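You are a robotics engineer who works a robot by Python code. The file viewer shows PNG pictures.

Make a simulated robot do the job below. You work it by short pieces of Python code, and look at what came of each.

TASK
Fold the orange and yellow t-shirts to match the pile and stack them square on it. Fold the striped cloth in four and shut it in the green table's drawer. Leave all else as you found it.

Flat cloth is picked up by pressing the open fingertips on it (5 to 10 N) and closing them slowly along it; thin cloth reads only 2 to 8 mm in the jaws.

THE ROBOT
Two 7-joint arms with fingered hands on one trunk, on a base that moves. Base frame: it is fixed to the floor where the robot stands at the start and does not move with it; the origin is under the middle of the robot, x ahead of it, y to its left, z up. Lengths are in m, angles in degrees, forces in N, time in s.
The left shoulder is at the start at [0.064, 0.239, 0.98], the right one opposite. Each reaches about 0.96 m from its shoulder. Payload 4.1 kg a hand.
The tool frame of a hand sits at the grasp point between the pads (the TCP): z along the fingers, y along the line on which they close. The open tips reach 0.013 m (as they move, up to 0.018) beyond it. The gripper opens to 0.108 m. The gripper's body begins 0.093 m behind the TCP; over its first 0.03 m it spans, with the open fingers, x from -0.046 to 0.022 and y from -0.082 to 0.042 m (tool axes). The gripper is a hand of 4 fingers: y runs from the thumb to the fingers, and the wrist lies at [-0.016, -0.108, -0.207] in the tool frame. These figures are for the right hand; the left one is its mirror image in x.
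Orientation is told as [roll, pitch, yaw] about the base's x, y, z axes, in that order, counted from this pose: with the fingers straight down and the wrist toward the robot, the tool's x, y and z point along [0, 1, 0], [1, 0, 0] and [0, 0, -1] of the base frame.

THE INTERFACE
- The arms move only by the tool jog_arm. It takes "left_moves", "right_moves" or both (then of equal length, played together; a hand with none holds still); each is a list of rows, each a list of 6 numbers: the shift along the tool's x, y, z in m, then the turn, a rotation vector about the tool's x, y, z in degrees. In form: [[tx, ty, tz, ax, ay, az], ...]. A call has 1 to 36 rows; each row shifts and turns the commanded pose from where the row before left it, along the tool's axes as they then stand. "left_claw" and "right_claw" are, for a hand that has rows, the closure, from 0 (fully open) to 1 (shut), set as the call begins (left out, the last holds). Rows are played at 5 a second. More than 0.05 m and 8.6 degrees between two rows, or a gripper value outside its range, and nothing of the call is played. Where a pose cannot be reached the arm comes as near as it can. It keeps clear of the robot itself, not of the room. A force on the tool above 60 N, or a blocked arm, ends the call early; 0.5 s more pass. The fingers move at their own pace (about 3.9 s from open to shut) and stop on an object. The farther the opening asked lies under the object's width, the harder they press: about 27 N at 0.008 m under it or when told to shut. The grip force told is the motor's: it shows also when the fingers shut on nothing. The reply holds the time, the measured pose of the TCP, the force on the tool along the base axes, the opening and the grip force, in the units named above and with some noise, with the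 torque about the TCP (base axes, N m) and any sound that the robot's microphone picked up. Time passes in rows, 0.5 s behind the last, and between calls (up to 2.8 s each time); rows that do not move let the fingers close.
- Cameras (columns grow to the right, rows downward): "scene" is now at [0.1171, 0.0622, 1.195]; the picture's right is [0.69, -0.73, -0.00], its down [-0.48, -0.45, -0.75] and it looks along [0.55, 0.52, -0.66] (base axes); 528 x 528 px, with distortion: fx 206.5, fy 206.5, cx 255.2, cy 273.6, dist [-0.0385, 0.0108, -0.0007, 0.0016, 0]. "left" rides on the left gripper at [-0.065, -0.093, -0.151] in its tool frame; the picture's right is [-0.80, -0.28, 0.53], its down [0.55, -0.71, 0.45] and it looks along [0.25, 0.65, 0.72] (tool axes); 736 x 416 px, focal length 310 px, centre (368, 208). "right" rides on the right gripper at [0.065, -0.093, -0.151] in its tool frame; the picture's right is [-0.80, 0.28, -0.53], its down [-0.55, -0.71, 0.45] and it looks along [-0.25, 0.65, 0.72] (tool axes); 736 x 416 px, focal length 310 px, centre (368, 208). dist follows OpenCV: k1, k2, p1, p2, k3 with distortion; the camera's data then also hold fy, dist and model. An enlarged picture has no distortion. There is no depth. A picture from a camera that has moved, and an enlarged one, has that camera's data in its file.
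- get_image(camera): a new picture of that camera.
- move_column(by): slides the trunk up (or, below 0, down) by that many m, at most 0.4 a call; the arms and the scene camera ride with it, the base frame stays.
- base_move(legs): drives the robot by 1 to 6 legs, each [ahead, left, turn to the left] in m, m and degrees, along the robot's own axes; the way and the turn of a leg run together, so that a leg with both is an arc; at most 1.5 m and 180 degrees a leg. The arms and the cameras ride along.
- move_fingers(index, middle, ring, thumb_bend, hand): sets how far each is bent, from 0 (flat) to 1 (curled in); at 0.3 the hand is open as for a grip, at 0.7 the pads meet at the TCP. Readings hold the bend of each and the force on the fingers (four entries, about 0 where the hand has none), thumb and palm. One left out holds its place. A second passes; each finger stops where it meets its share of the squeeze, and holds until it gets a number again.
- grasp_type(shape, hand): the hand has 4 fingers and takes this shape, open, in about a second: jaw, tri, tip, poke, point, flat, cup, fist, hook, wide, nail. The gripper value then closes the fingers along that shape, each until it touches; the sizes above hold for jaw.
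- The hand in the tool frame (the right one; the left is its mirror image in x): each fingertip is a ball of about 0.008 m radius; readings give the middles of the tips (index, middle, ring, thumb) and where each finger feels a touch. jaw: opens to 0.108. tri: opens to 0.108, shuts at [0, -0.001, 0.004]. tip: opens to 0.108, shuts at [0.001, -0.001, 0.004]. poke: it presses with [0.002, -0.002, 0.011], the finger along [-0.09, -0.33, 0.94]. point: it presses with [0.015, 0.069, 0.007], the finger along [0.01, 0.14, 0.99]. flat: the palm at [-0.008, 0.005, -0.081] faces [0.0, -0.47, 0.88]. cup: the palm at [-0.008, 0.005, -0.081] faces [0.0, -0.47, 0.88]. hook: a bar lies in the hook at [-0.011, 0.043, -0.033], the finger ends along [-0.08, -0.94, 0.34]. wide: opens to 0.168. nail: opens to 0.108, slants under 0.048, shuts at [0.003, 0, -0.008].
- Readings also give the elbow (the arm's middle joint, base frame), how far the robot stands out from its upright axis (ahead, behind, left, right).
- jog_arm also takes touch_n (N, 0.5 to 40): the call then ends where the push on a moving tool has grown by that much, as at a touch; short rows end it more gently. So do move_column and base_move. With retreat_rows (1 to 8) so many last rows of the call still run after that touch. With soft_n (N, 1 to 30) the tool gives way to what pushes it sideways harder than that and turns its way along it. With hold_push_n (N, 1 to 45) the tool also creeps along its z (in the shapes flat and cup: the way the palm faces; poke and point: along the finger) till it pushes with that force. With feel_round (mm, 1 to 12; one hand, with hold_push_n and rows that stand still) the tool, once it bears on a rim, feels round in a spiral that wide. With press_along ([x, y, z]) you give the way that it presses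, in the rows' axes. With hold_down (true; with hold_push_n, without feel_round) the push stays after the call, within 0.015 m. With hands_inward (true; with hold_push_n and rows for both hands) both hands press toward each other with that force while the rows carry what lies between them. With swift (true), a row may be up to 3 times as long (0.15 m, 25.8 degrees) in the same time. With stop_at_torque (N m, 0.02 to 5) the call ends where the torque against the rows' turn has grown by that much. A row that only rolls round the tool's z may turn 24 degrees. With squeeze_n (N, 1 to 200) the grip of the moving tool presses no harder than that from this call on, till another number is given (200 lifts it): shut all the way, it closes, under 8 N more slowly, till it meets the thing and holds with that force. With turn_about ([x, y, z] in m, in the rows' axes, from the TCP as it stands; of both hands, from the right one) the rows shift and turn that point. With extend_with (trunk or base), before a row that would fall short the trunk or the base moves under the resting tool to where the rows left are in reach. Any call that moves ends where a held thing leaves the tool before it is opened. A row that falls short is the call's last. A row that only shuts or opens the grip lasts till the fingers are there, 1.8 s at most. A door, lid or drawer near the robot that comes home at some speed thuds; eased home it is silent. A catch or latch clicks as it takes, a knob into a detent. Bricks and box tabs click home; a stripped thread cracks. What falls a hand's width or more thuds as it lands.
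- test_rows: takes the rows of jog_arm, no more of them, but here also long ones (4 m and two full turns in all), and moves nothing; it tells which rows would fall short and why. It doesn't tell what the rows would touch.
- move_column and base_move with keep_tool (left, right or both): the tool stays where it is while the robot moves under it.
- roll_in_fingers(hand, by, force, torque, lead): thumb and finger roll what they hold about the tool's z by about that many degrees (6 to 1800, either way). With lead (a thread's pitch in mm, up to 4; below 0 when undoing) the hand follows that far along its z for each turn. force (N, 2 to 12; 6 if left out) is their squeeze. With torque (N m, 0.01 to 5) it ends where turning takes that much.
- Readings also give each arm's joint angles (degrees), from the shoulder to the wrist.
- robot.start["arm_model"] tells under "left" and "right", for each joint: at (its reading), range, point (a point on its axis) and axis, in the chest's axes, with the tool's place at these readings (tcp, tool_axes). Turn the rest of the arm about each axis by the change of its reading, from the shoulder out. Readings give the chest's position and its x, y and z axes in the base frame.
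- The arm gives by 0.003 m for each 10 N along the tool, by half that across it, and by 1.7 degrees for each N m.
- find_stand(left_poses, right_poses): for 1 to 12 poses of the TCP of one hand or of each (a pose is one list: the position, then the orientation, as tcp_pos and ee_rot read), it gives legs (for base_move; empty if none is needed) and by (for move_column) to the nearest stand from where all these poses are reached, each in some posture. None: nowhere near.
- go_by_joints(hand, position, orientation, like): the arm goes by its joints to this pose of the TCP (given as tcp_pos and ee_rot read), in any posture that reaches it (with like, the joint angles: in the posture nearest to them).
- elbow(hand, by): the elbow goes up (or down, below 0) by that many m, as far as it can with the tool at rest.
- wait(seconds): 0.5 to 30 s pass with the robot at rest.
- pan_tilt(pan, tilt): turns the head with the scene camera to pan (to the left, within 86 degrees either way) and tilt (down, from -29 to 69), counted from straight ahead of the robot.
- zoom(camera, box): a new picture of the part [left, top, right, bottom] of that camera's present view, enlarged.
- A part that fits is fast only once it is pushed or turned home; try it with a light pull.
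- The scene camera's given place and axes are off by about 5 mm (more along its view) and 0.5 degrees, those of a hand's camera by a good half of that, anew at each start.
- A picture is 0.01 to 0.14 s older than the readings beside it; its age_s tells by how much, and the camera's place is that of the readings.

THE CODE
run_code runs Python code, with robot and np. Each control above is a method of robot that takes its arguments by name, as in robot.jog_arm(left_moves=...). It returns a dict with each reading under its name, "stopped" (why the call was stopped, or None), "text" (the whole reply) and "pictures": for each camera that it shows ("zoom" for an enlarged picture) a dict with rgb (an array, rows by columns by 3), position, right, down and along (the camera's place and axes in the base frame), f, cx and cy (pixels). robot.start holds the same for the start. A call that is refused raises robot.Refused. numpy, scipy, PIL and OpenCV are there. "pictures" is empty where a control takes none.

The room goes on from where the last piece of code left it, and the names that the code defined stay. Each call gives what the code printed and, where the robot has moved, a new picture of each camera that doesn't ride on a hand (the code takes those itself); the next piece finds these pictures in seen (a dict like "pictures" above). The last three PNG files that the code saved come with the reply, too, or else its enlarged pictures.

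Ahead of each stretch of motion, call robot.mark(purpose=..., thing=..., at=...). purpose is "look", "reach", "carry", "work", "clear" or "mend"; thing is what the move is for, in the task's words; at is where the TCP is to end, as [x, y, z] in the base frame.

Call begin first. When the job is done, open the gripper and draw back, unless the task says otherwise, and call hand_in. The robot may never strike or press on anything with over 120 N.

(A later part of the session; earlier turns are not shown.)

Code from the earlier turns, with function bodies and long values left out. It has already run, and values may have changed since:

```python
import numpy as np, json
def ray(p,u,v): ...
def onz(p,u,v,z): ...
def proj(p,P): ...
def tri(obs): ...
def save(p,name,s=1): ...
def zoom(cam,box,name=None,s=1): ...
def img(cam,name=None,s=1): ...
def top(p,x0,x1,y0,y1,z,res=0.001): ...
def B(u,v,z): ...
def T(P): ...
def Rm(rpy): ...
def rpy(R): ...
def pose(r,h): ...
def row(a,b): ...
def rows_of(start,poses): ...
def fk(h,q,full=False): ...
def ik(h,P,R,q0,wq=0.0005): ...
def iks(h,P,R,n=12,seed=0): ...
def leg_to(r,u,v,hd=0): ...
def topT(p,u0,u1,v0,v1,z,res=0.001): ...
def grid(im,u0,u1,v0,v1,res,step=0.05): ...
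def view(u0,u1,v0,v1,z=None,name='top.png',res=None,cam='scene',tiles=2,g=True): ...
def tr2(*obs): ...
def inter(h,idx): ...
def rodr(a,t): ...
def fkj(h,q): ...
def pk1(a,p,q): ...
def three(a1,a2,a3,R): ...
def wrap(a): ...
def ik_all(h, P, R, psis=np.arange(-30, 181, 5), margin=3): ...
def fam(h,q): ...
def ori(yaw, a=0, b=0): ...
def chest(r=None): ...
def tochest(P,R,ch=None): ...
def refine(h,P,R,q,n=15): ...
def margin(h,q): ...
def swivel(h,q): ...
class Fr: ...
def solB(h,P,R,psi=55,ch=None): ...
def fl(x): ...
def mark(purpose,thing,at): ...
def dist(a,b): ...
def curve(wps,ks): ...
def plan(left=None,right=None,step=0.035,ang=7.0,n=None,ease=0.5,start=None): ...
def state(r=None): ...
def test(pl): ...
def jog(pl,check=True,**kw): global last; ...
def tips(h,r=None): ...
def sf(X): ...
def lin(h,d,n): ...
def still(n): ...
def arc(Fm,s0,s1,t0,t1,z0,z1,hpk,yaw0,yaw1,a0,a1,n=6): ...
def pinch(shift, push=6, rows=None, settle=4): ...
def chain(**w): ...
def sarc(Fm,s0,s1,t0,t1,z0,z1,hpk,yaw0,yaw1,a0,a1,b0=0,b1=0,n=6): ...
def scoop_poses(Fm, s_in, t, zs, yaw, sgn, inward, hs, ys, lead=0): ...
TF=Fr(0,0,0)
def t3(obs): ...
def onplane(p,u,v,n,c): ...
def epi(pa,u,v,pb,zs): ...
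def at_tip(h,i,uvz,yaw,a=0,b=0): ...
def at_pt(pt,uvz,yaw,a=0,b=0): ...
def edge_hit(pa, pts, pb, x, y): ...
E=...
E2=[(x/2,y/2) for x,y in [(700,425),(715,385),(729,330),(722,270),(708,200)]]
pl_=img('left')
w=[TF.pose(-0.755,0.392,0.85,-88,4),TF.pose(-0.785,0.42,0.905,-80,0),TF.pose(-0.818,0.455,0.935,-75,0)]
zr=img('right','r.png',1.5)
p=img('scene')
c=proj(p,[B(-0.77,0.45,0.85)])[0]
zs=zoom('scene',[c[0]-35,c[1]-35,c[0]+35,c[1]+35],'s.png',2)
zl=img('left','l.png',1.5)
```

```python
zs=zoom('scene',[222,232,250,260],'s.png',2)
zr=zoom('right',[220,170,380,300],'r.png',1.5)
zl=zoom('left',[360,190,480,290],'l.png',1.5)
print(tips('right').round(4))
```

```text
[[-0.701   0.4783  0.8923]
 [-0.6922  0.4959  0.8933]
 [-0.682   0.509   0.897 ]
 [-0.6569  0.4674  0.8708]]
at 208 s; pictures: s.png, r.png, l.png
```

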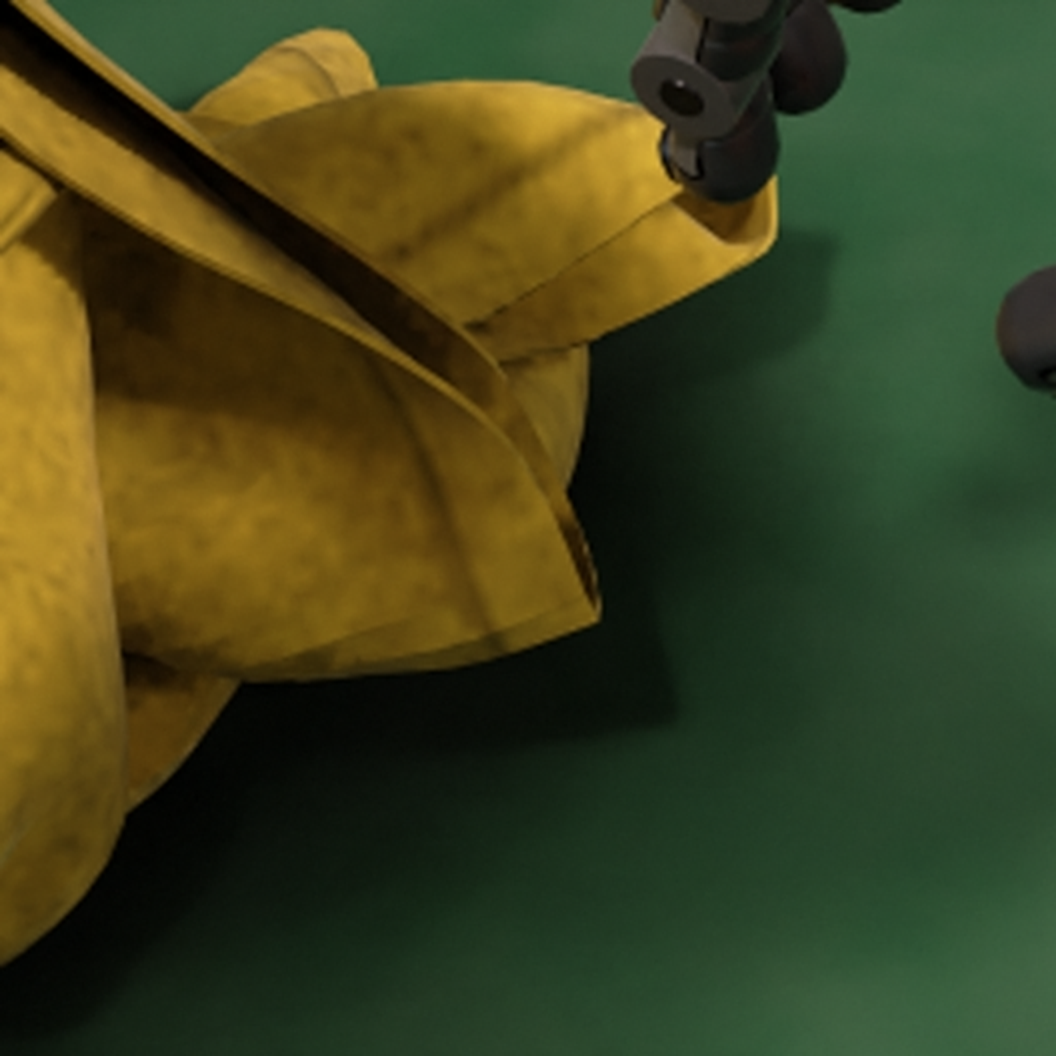

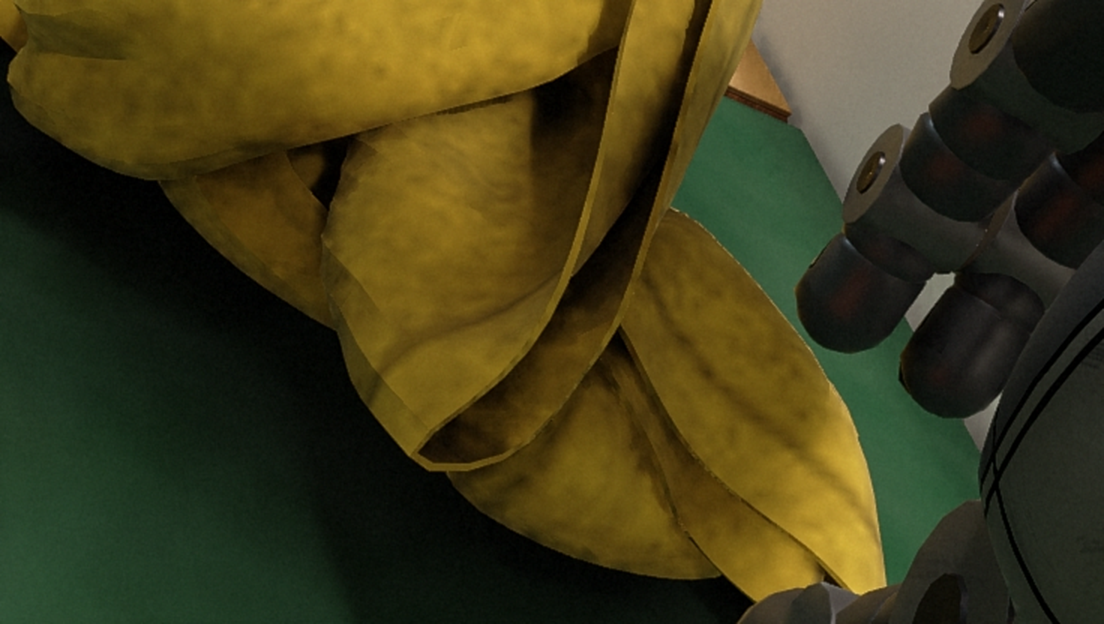

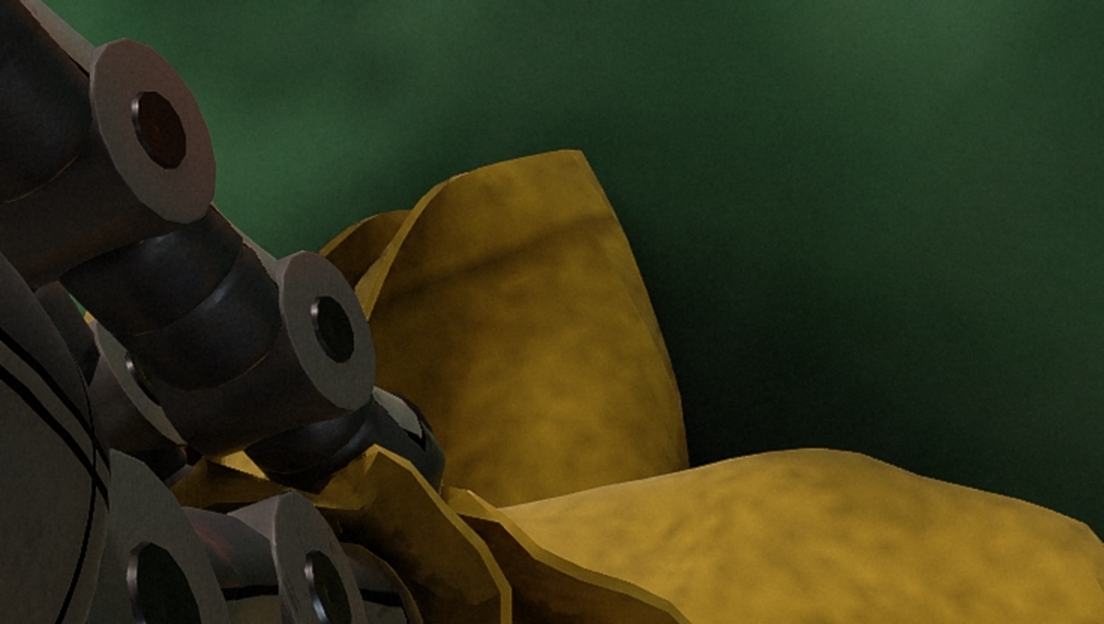

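```python
print('C',t3([(zs,598/2,615/2),(zl,580/1.5,151/1.5),(zr,415/1.5,458/1.5)]))
print('side@band',t3([(zs,505/2,650/2),(zl,618/1.5,217/1.5),(zr,368/1.5,385/1.5)]))
# hem upper sheet
E=[(x/2,y/2) for x,y in [(595,605),(560,520),(520,450),(480,410),(400,360),(300,305),(200,255),(60,185)]]
for x,y in [(450,415),(500,382),(545,320),(575,260),(600,160)]:
    print('up',(x,y),edge_hit(zs,E,zr,x/1.5,y/1.5))
E=[(x/2,y/2) for x,y in [(599,600),(590,550),(565,490),(505,380),(470,335),(350,250),(200,140)]]
for x,y in [(460,468),(525,445),(580,385),(620,315),(660,200)]:
    print('low',(x,y),edge_hit(zs,E,zr,x/1.5,y/1.5))
E=[(x/2,y/2) for x,y in [(598,620),(505,655),(420,672),(330,680),(240,684)]]
for x,y in [(640,270),(670,360),(688,460)]:
    print('side',(x,y),edge_hit(zs,E,zl,x/1.5,y/1.5))
E=[(x/2,y/2) for x,y in [(588,345),(588,410),(570,485)]]
for x,y in [(450,480),(520,535),(600,565),(700,578)]:
    print('under',(x,y),T(onz(zr,x/1.5,y/1.5,0.803)).round(3))
print([T(onz(zs,x/2,y/2,0.803)).round(3) for x,y in [(588,345),(570,485),(240,684),(130,810)]])
```

```text
C (array([-0.7253,  0.4517,  0.8292]), array([0.0014, 0.0026, 0.0025]))
side@band (array([-0.7389,  0.447 ,  0.8285]), array([0.0007, 0.0015, 0.0019]))
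up (450, 415) (np.float64(0.2646609645856465), array([-0.7297,  0.4582,  0.8342]))
up (500, 382) (np.float64(0.10090580078629541), array([-0.7335,  0.4646,  0.8397]))
up (545, 320) (np.float64(0.34961606089729796), array([-0.7395,  0.4686,  0.8491]))
up (575, 260) (np.float64(0.057575977719819565), array([-0.7491,  0.473 ,  0.8552]))
up (600, 160) (np.float64(0.21172201714840602), array([-0.7647,  0.4756,  0.8657]))
low (460, 468) (np.float64(0.04250714716675663), array([-0.7283,  0.4648,  0.8253]))
low (525, 445) (np.float64(0.4149618686959903), array([-0.7323,  0.4754,  0.8292]))
low (580, 385) (np.float64(0.3803814027542659), array([-0.7379,  0.4811,  0.8394]))
low (620, 315) (np.float64(0.35994092706587366), array([-0.7433,  0.4829,  0.8513]))
low (660, 200) (np.float64(0.20903328879886482), array([-0.7593,  0.4867,  0.8654]))
side (640, 270) (np.float64(0.0826825412337857), array([-0.7487,  0.444 ,  0.8276]))
side (670, 360) (np.float64(0.23034328957761674), array([-0.7639,  0.4428,  0.8262]))
side (688, 460) (np.float64(3.2898487005490833), array([-0.7779,  0.4446,  0.8218]))
under (450, 480) [-0.748  0.48   0.803]
under (520, 535) [-0.738  0.492  0.803]
under (600, 565) [-0.734  0.508  0.803]
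under (700, 578) [-0.735  0.532  0.803]
[array([-0.734,  0.528,  0.803]), array([-0.735,  0.5  ,  0.803]), array([-0.781,  0.461,  0.803]), array([-0.795,  0.438,  0.803])]
at 208 s; pictures: none, as the robot has not moved
```

```python
wl=[TF.pose(-0.805,0.425,0.985,-70,0)]
wr=[TF.pose(-0.665,0.435,0.885,15,8,30)]
mark('reach','yellow t-shirt',wr[-1])
jog(plan(left=wl,right=wr,step=0.02),right_claw=0.65)
zr=img('right','r.png',1.5)
p=img('scene'); c=proj(p,[B(-0.75,0.43,0.88)])[0]
zs=zoom('scene',[c[0]-35,c[1]-35,c[0]+35,c[1]+35],'s.png',2)
zl=img('left','l.png',1.5)
```

```text
11 rows: ok
L uvz [-0.8055  0.4249  0.9848] yaw -70 a -0 F [0.7, -0.6, -0.7] w 0.0 gf 27.0 ff [0.0, 0.0, 0.0, 0.0, 0.1, 0.0] q [68, 56, -75, 99, 94, -44, -19]
R uvz [-0.6662  0.435   0.8854] yaw 15 a 8 F [-2.0, -0.3, 1.1] w 0.0367 gf 0.1 ff [0.0, 0.0, 0.0, 0.1, 0.0, 0.0] q [36, 13, -32, 86, 39, -68, 39]
t 211.0 stopped None {"left joints allow a turn about the tool's z of": [160.0, -170.0], "right joints allow a turn about the tool's z of": [110.0, -80.0]} chest z 1.2999
at 211 s; pictures: scene, r.png, s.png, l.png
```

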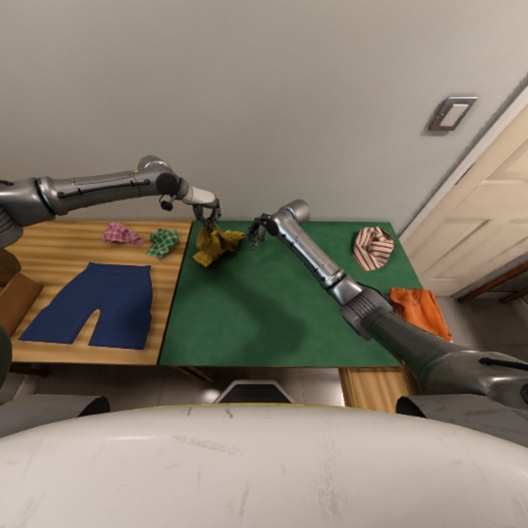

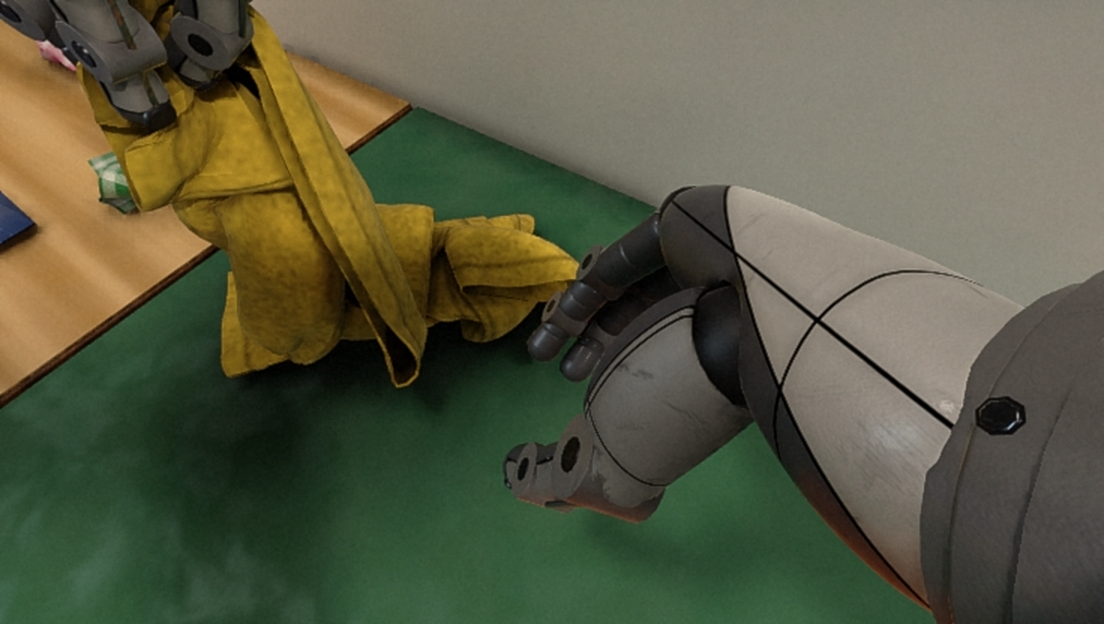

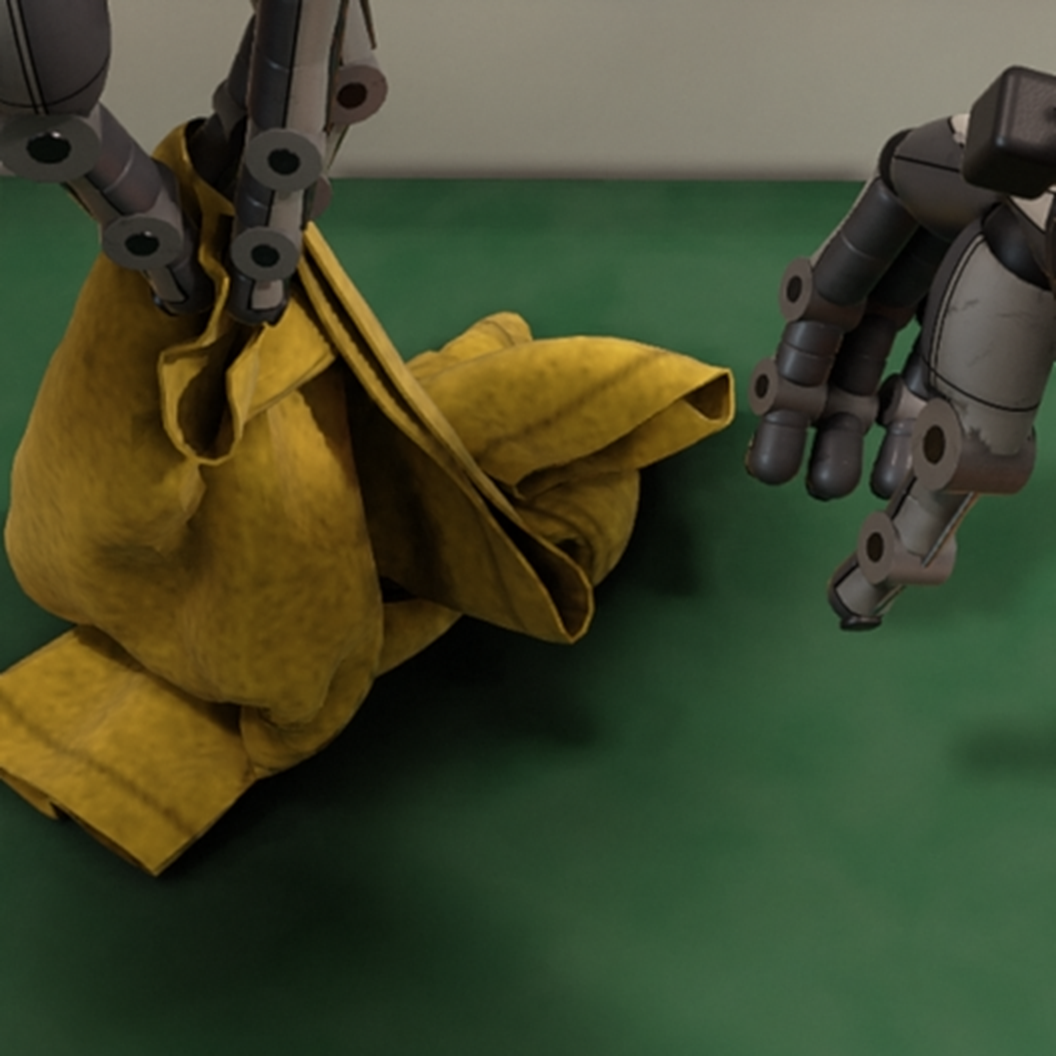

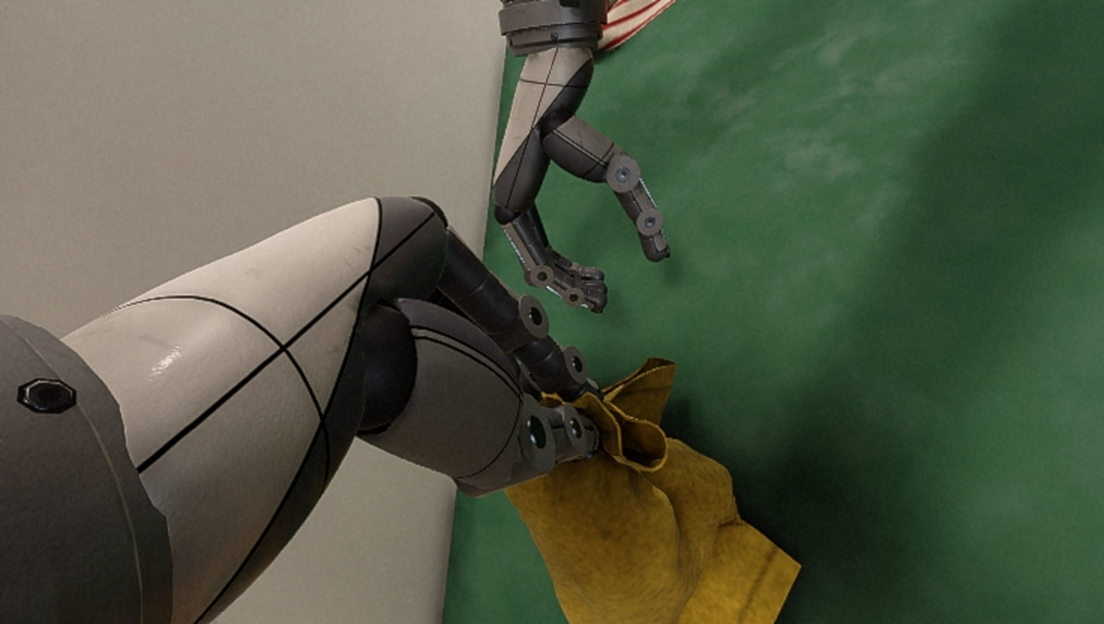

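```python
print('C',t3([(zs,570/2,642/2),(zl,676/1.5,364/1.5),(zr,399/1.5,386/1.5)]))
print('C2',t3([(zs,570/2,642/2),(zr,399/1.5,386/1.5)]))
E=[(x/2,y/2) for x,y in [(570,640),(555,600),(525,565),(490,520),(440,460),(380,405),(330,340)]]
for x,y in [(388,360),(372,325),(350,285),(330,250),(300,190)]:
    print('up',(x,y),edge_hit(zs,E,zr,x/1.5,y/1.5))
E=[(x/2,y/2) for x,y in [(575,642),(592,615),(588,580),(560,550),(520,520),(470,460),(400,360)]]
for x,y in [(415,378),(418,350),(400,320),(375,275),(340,200)]:
    print('low',(x,y),edge_hit(zs,E,zr,x/1.5,y/1.5))
E=[(x/2,y/2) for x,y in [(570,642),(520,632),(470,617),(420,597),(382,577)]]
for x,y in [(672,385),(666,405),(660,425)]:
    print('side',(x,y),edge_hit(zs,E,zl,x/1.5,y/1.5))
print(tips('right').round(4))
zr2=zoom('right',[230,110,400,250],'r.png',1.5)
```

```text
C (array([-0.7392,  0.4159,  0.8558]), array([0.0032, 0.0025, 0.0028]))
C2 (array([-0.7417,  0.4199,  0.8501]), array([0.0018, 0.0018]))
up (388, 360) (np.float64(0.013306519007052755), array([-0.7458,  0.4231,  0.8645]))
up (372, 325) (np.float64(0.04688593424504389), array([-0.7561,  0.4292,  0.8783]))
up (350, 285) (np.float64(0.07396021509311318), array([-0.767 ,  0.4341,  0.8954]))
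up (330, 250) (np.float64(0.22289125451217612), array([-0.7767,  0.4383,  0.9085]))
up (300, 190) (np.float64(0.1091235681295547), array([-0.7934,  0.447 ,  0.927 ]))
low (415, 378) (np.float64(3.416222313244859), array([-0.7419,  0.4292,  0.8388]))
low (418, 350) (np.float64(0.1651327790178962), array([-0.7394,  0.4358,  0.8609]))
low (400, 320) (np.float64(0.13178042115754351), array([-0.7508,  0.4401,  0.8728]))
low (375, 275) (np.float64(0.09530685174555942), array([-0.7654,  0.4461,  0.8908]))
low (340, 200) (np.float64(0.020708923809421645), array([-0.7824,  0.4553,  0.9206]))
side (672, 385) (np.float64(0.03370470439567315), array([-0.7528,  0.4176,  0.8579]))
side (666, 405) (np.float64(0.09209703630528326), array([-0.7635,  0.4247,  0.8536]))
side (660, 425) (np.float64(0.03854254582175871), array([-0.7752,  0.4308,  0.852 ]))
[[-0.6828  0.4586  0.8822]
 [-0.6662  0.4615  0.8732]
 [-0.65    0.4652  0.8685]
 [-0.6579  0.4086  0.8855]]
at 211 s; pictures: r.png
```

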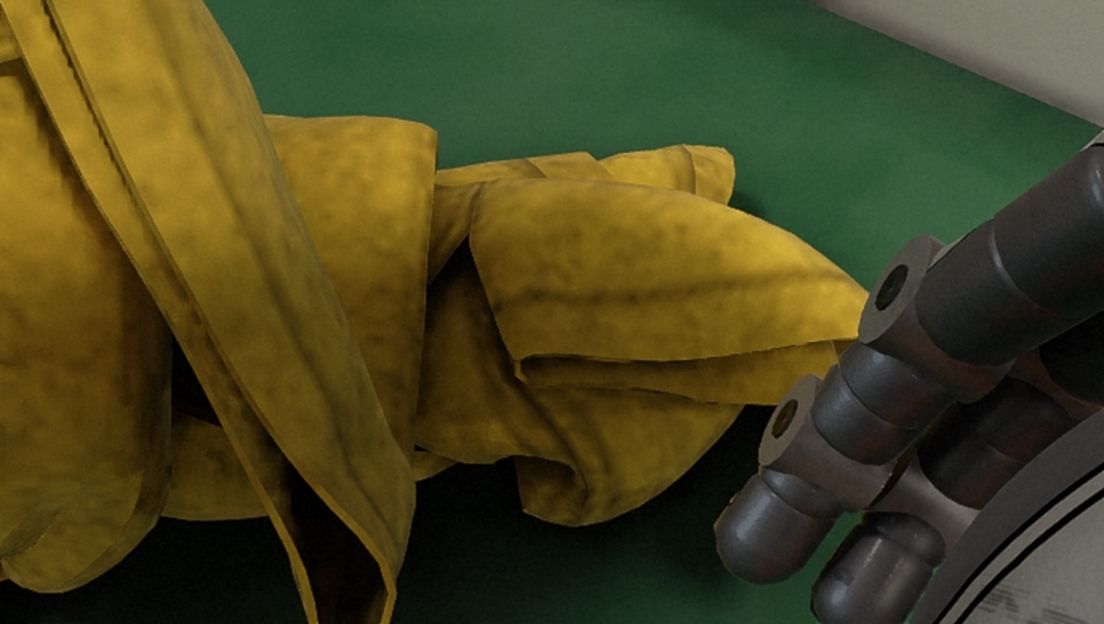

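```python
wr=[TF.pose(-0.715,0.425,0.874,0,3,34),TF.pose(-0.742,0.429,0.869,-8,0,35),TF.pose(-0.763,0.436,0.868,-10,0,35)]
mark('reach','yellow t-shirt',wr[-1])
jog(plan(right=wr,step=0.016))
print(tips('right').round(4))
zr=zoom('right',[280,170,460,350],'r.png',1.5)
p=img('scene'); c=proj(p,[B(-0.76,0.43,0.87)])[0]
zs=zoom('scene',[c[0]-22,c[1]-22,c[0]+22,c[1]+22],'s.png',2)
```

```text
8 rows: ok
L uvz [-0.8053  0.4246  0.9846] yaw -70 a -0 F [0.3, -0.7, -1.9] w 0.0 gf 26.6 ff [0.1, 0.0, 0.1, 0.0, 0.1, 0.0] q [68, 56, -75, 99, 94, -44, -20]
R uvz [-0.7627  0.4349  0.8679] yaw -10 a -0 F [-1.6, 0.6, 0.9] w 0.0367 gf 0.1 ff [0.1, 0.1, 0.1, 0.0, 0.0, 0.0] q [34, 7, -49, 82, 2, -54, 86]
t 213.6 stopped None {"right joints allow a turn about the tool's z of": [60.0, -120.0]} chest z 1.3001
[[-0.768   0.4634  0.8694]
 [-0.7523  0.4606  0.8589]
 [-0.7364  0.4581  0.8527]
 [-0.7664  0.4077  0.864 ]]
at 214 s; pictures: scene, r.png, s.png
```

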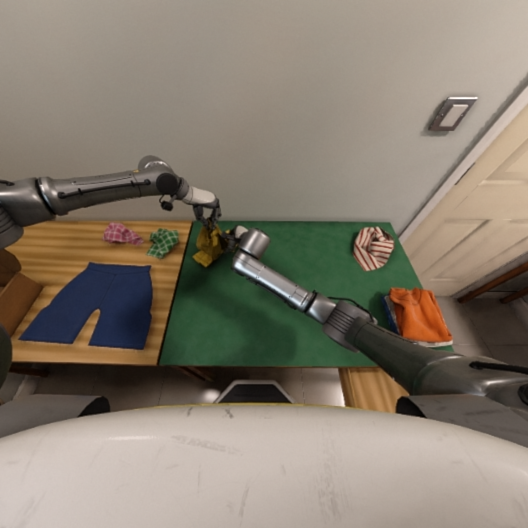

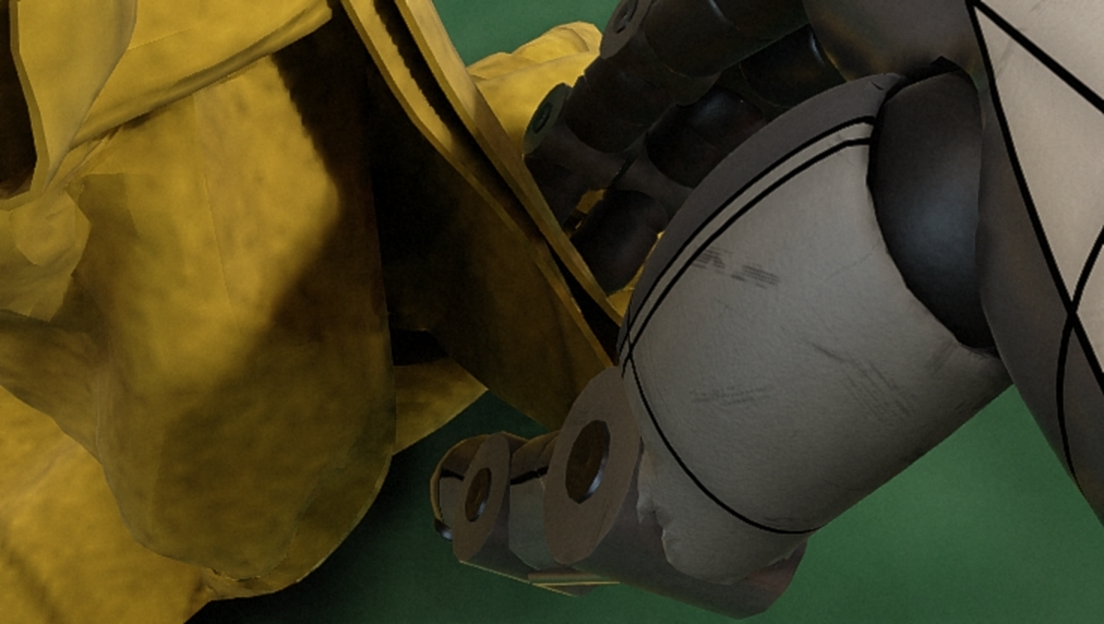

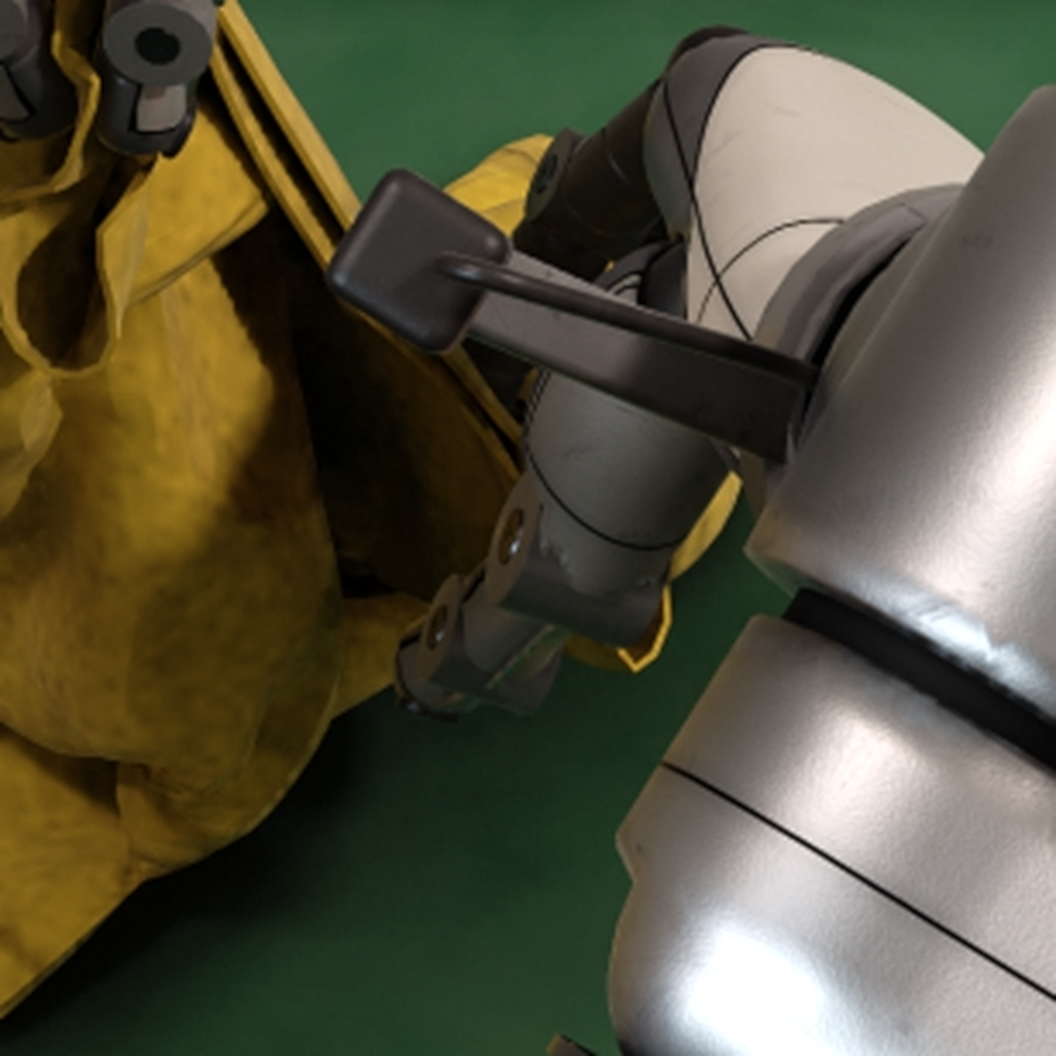

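```python
jog({'right_moves':lin('right',[0,0,0.003],2)+still(7)},check=False,right_claw=1)
wl=[TF.pose(-0.775,0.36,0.945,-60,0),TF.pose(-0.745,0.29,0.865,-48,0),TF.pose(-0.735,0.225,0.838,-40,0)]
wr=[TF.pose(-0.69,0.365,0.885,0,0,28),TF.pose(-0.625,0.29,0.87,12,0,18),TF.pose(-0.60,0.225,0.85,20,0,10)]
mark('work','yellow t-shirt',wl[-1])
jog(plan(left=wl,right=wr,step=0.025))
p=img('scene'); c=proj(p,[B(-0.70,0.33,0.82)])[0]
zs=zoom('scene',[c[0]-60,c[1]-60,c[0]+60,c[1]+60],'s.png',2)
zl=img('left','l.png',1.5);zr=img('right','r.png',1.5)
```

```text
L uvz [-0.8055  0.4247  0.9845] yaw -70 a -0 F [0.2, -0.9, -1.8] w 0.0 gf 27.3 ff [0.0, 0.1, 0.0, 0.1, 0.0, 0.1] q [68, 56, -75, 99, 94, -44, -20]
R uvz [-0.7628  0.4353  0.8706] yaw -10 a -0 F [-1.7, 2.2, 1.0] w 0.0 gf 27.0 ff [0.0, 0.1, 0.0, 0.0, 0.1, 0.0] q [34, 7, -49, 82, 3, -55, 86]
t 215.9 stopped None {'left_mean force': [0.28, -0.79, -1.73], 'right_mean force': [-1.7, 2.1, 1.05], "right joints allow a turn about the tool's z of": [60.0, -120.0]} chest z 1.3001
14 rows: ok
L uvz [-0.7305  0.2231  0.8387] yaw -40 a -0 F [8.1, -2.1, 2.0] w 0.0 gf 27.1 ff [0.1, 0.1, 0.0, 0.1, 0.0, 0.1] q [32, 46, -75, 124, 12, -58, 52]
R uvz [-0.6008  0.2234  0.8487] yaw 20 a 0 F [-6.9, 3.3, -1.4] w 0.0 gf 27.3 ff [0.0, 0.0, 0.1, 0.0, 0.0, 0.0] q [23, 38, -65, 124, 8, -69, 65]
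t 219.3 stopped None {"left joints allow a turn about the tool's z of": [60.0, -80.0], "right joints allow a turn about the tool's z of": [60.0, -70.0]} chest z 1.2994
at 220 s; pictures: scene, s.png, l.png, r.png
```

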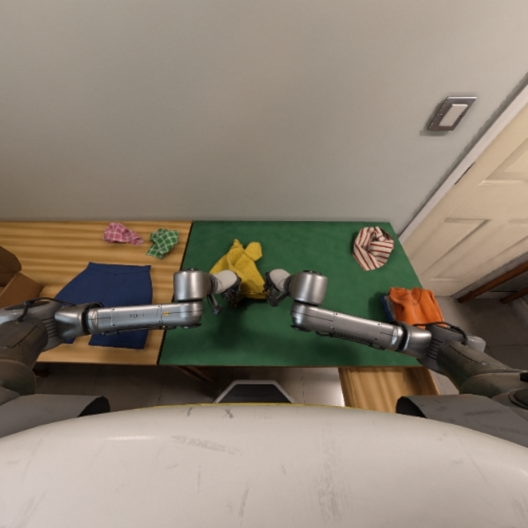

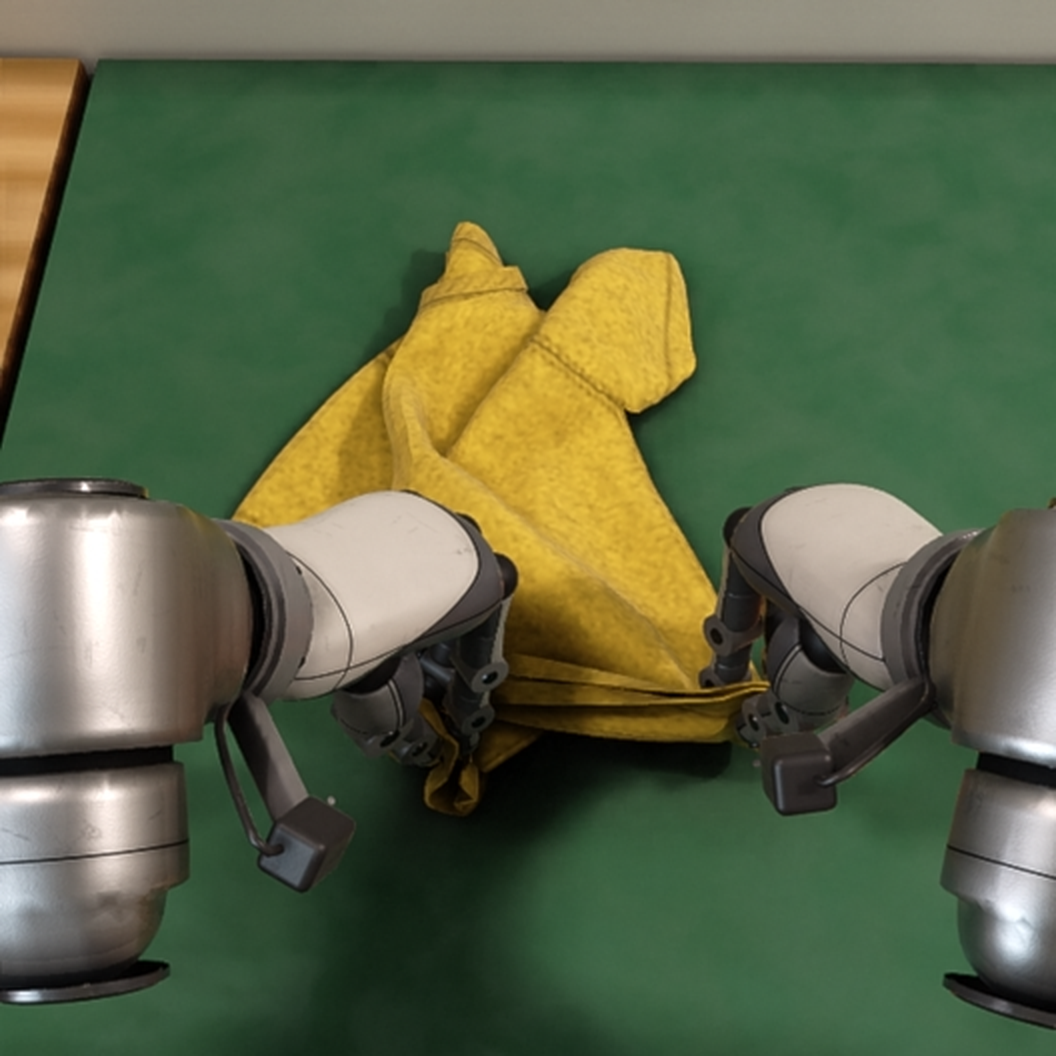

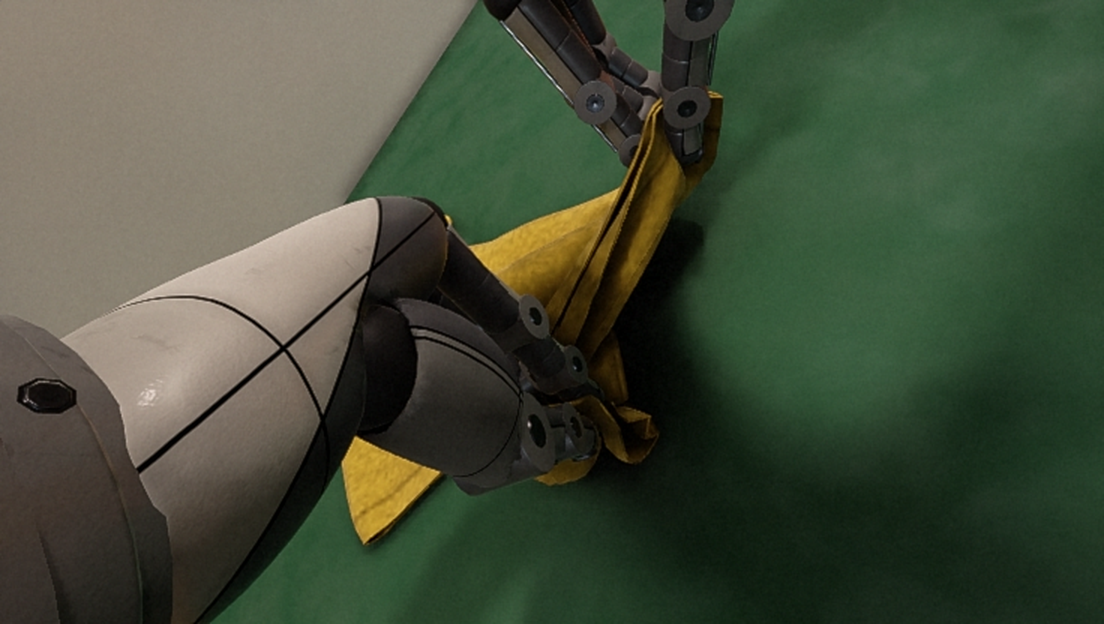

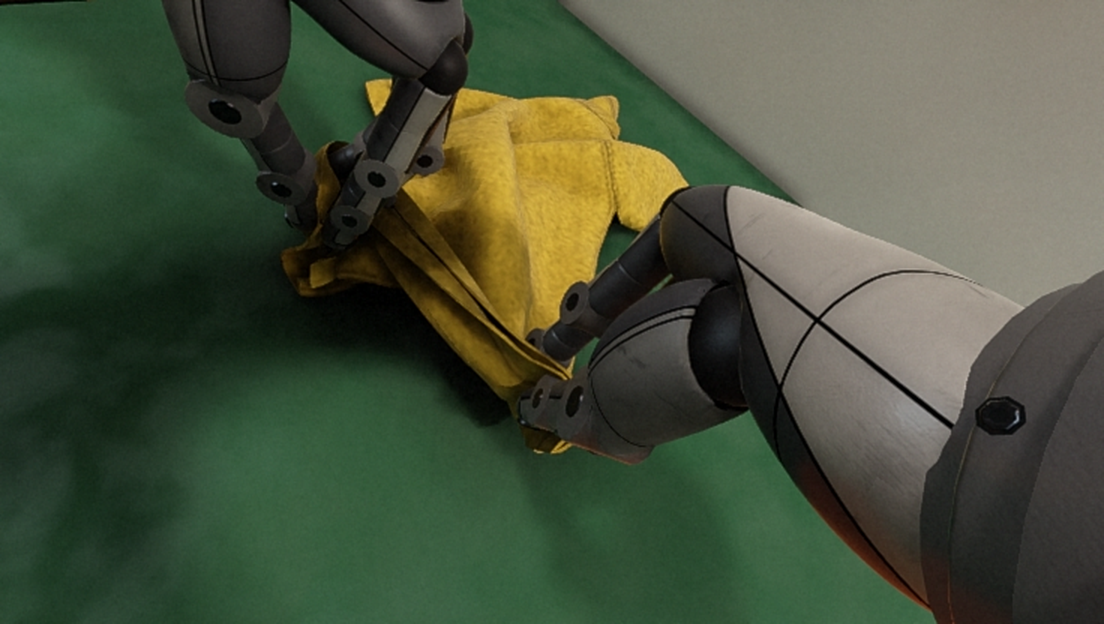

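```python
P_=onz(zs,475/2,270/2,0.815);print(T(P_))
c=proj(p,[P_])[0]
zc=zoom('scene',[c[0]-14,c[1]-14,c[0]+14,c[1]+14],'s.png',2)
zr2=zoom('right',[340,40,470,130],'r.png',1.5)
```

```text
[-0.7366  0.4891  0.815 ]
at 220 s; pictures: s.png, r.png
```

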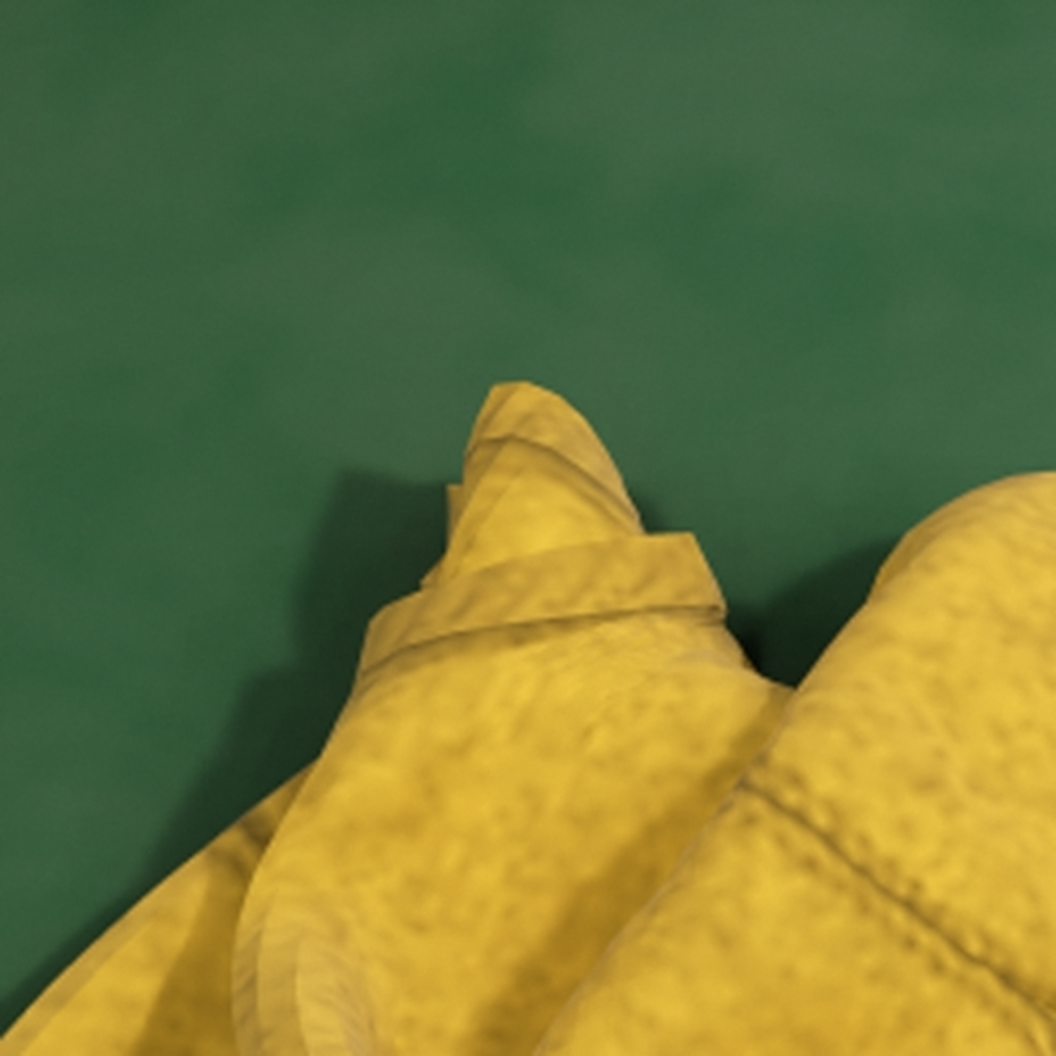

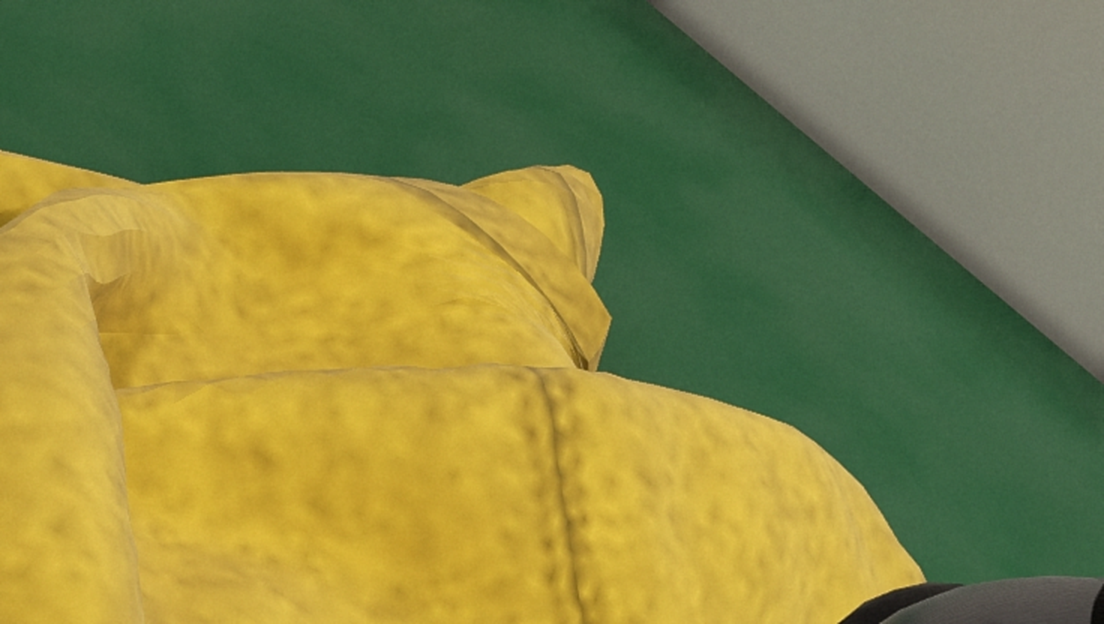

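```python
mark('mend','yellow t-shirt',B(-0.475,0.215,0.835))
wl=[TF.pose(-0.731,0.222,0.839,-40,0),TF.pose(-0.745,0.20,0.88,-38,0)]
jog({'left_moves':still(4)+plan(left=wl[1:],n=5)['left_moves']},check=False,left_claw=0.66)
jog(plan(right=[TF.pose(-0.54,0.215,0.84,24,0,5),TF.pose(-0.475,0.21,0.832,28,0,0)],step=0.02))
p=img('scene'); c=proj(p,[B(-0.68,0.30,0.82)])[0]
zs=zoom('scene',[c[0]-65,c[1]-65,c[0]+65,c[1]+65],'s.png',2)
zl=img('left','l.png',1.5);zr=img('right','r.png',1.5)
```

```text
L uvz [-0.7482  0.2015  0.8796] yaw -38 a 0 F [1.5, -0.5, -1.1] w 0.0365 gf 0.1 ff [0.1, 0.1, 0.1, 0.0, 0.1, 0.0] q [32, 50, -73, 133, 14, -66, 54]
R uvz [-0.5997  0.2241  0.8491] yaw 20 a 0 F [-0.1, 1.2, -0.1] w 0.0 gf 27.0 ff [0.0, 0.0, 0.0, 0.0, 0.1, 0.0] q [23, 38, -65, 124, 8, -69, 65]
t 223.2 stopped None {"left joints allow a turn about the tool's z of": [290.0, -60.0]} chest z 1.2993
8 rows: ok
L uvz [-0.7478  0.2017  0.8795] yaw -38 a 1 F [1.5, -0.4, -0.9] w 0.0365 gf 0.1 ff [0.0, 0.1, 0.1, 0.0, 0.1, 0.0] q [32, 50, -73, 133, 14, -66, 54]
R uvz [-0.4754  0.2107  0.8323] yaw 28 a -0 F [-1.4, -0.2, -0.1] w 0.0 gf 27.2 ff [0.0, 0.0, 0.1, 0.1, 0.0, 0.0] q [18, 55, -65, 128, 8, -57, 55]
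t 226.2 stopped None {"right joints allow a turn about the tool's z of": [100.0, -60.0]} chest z 1.2999
at 226 s; pictures: scene, s.png, l.png, r.png
```

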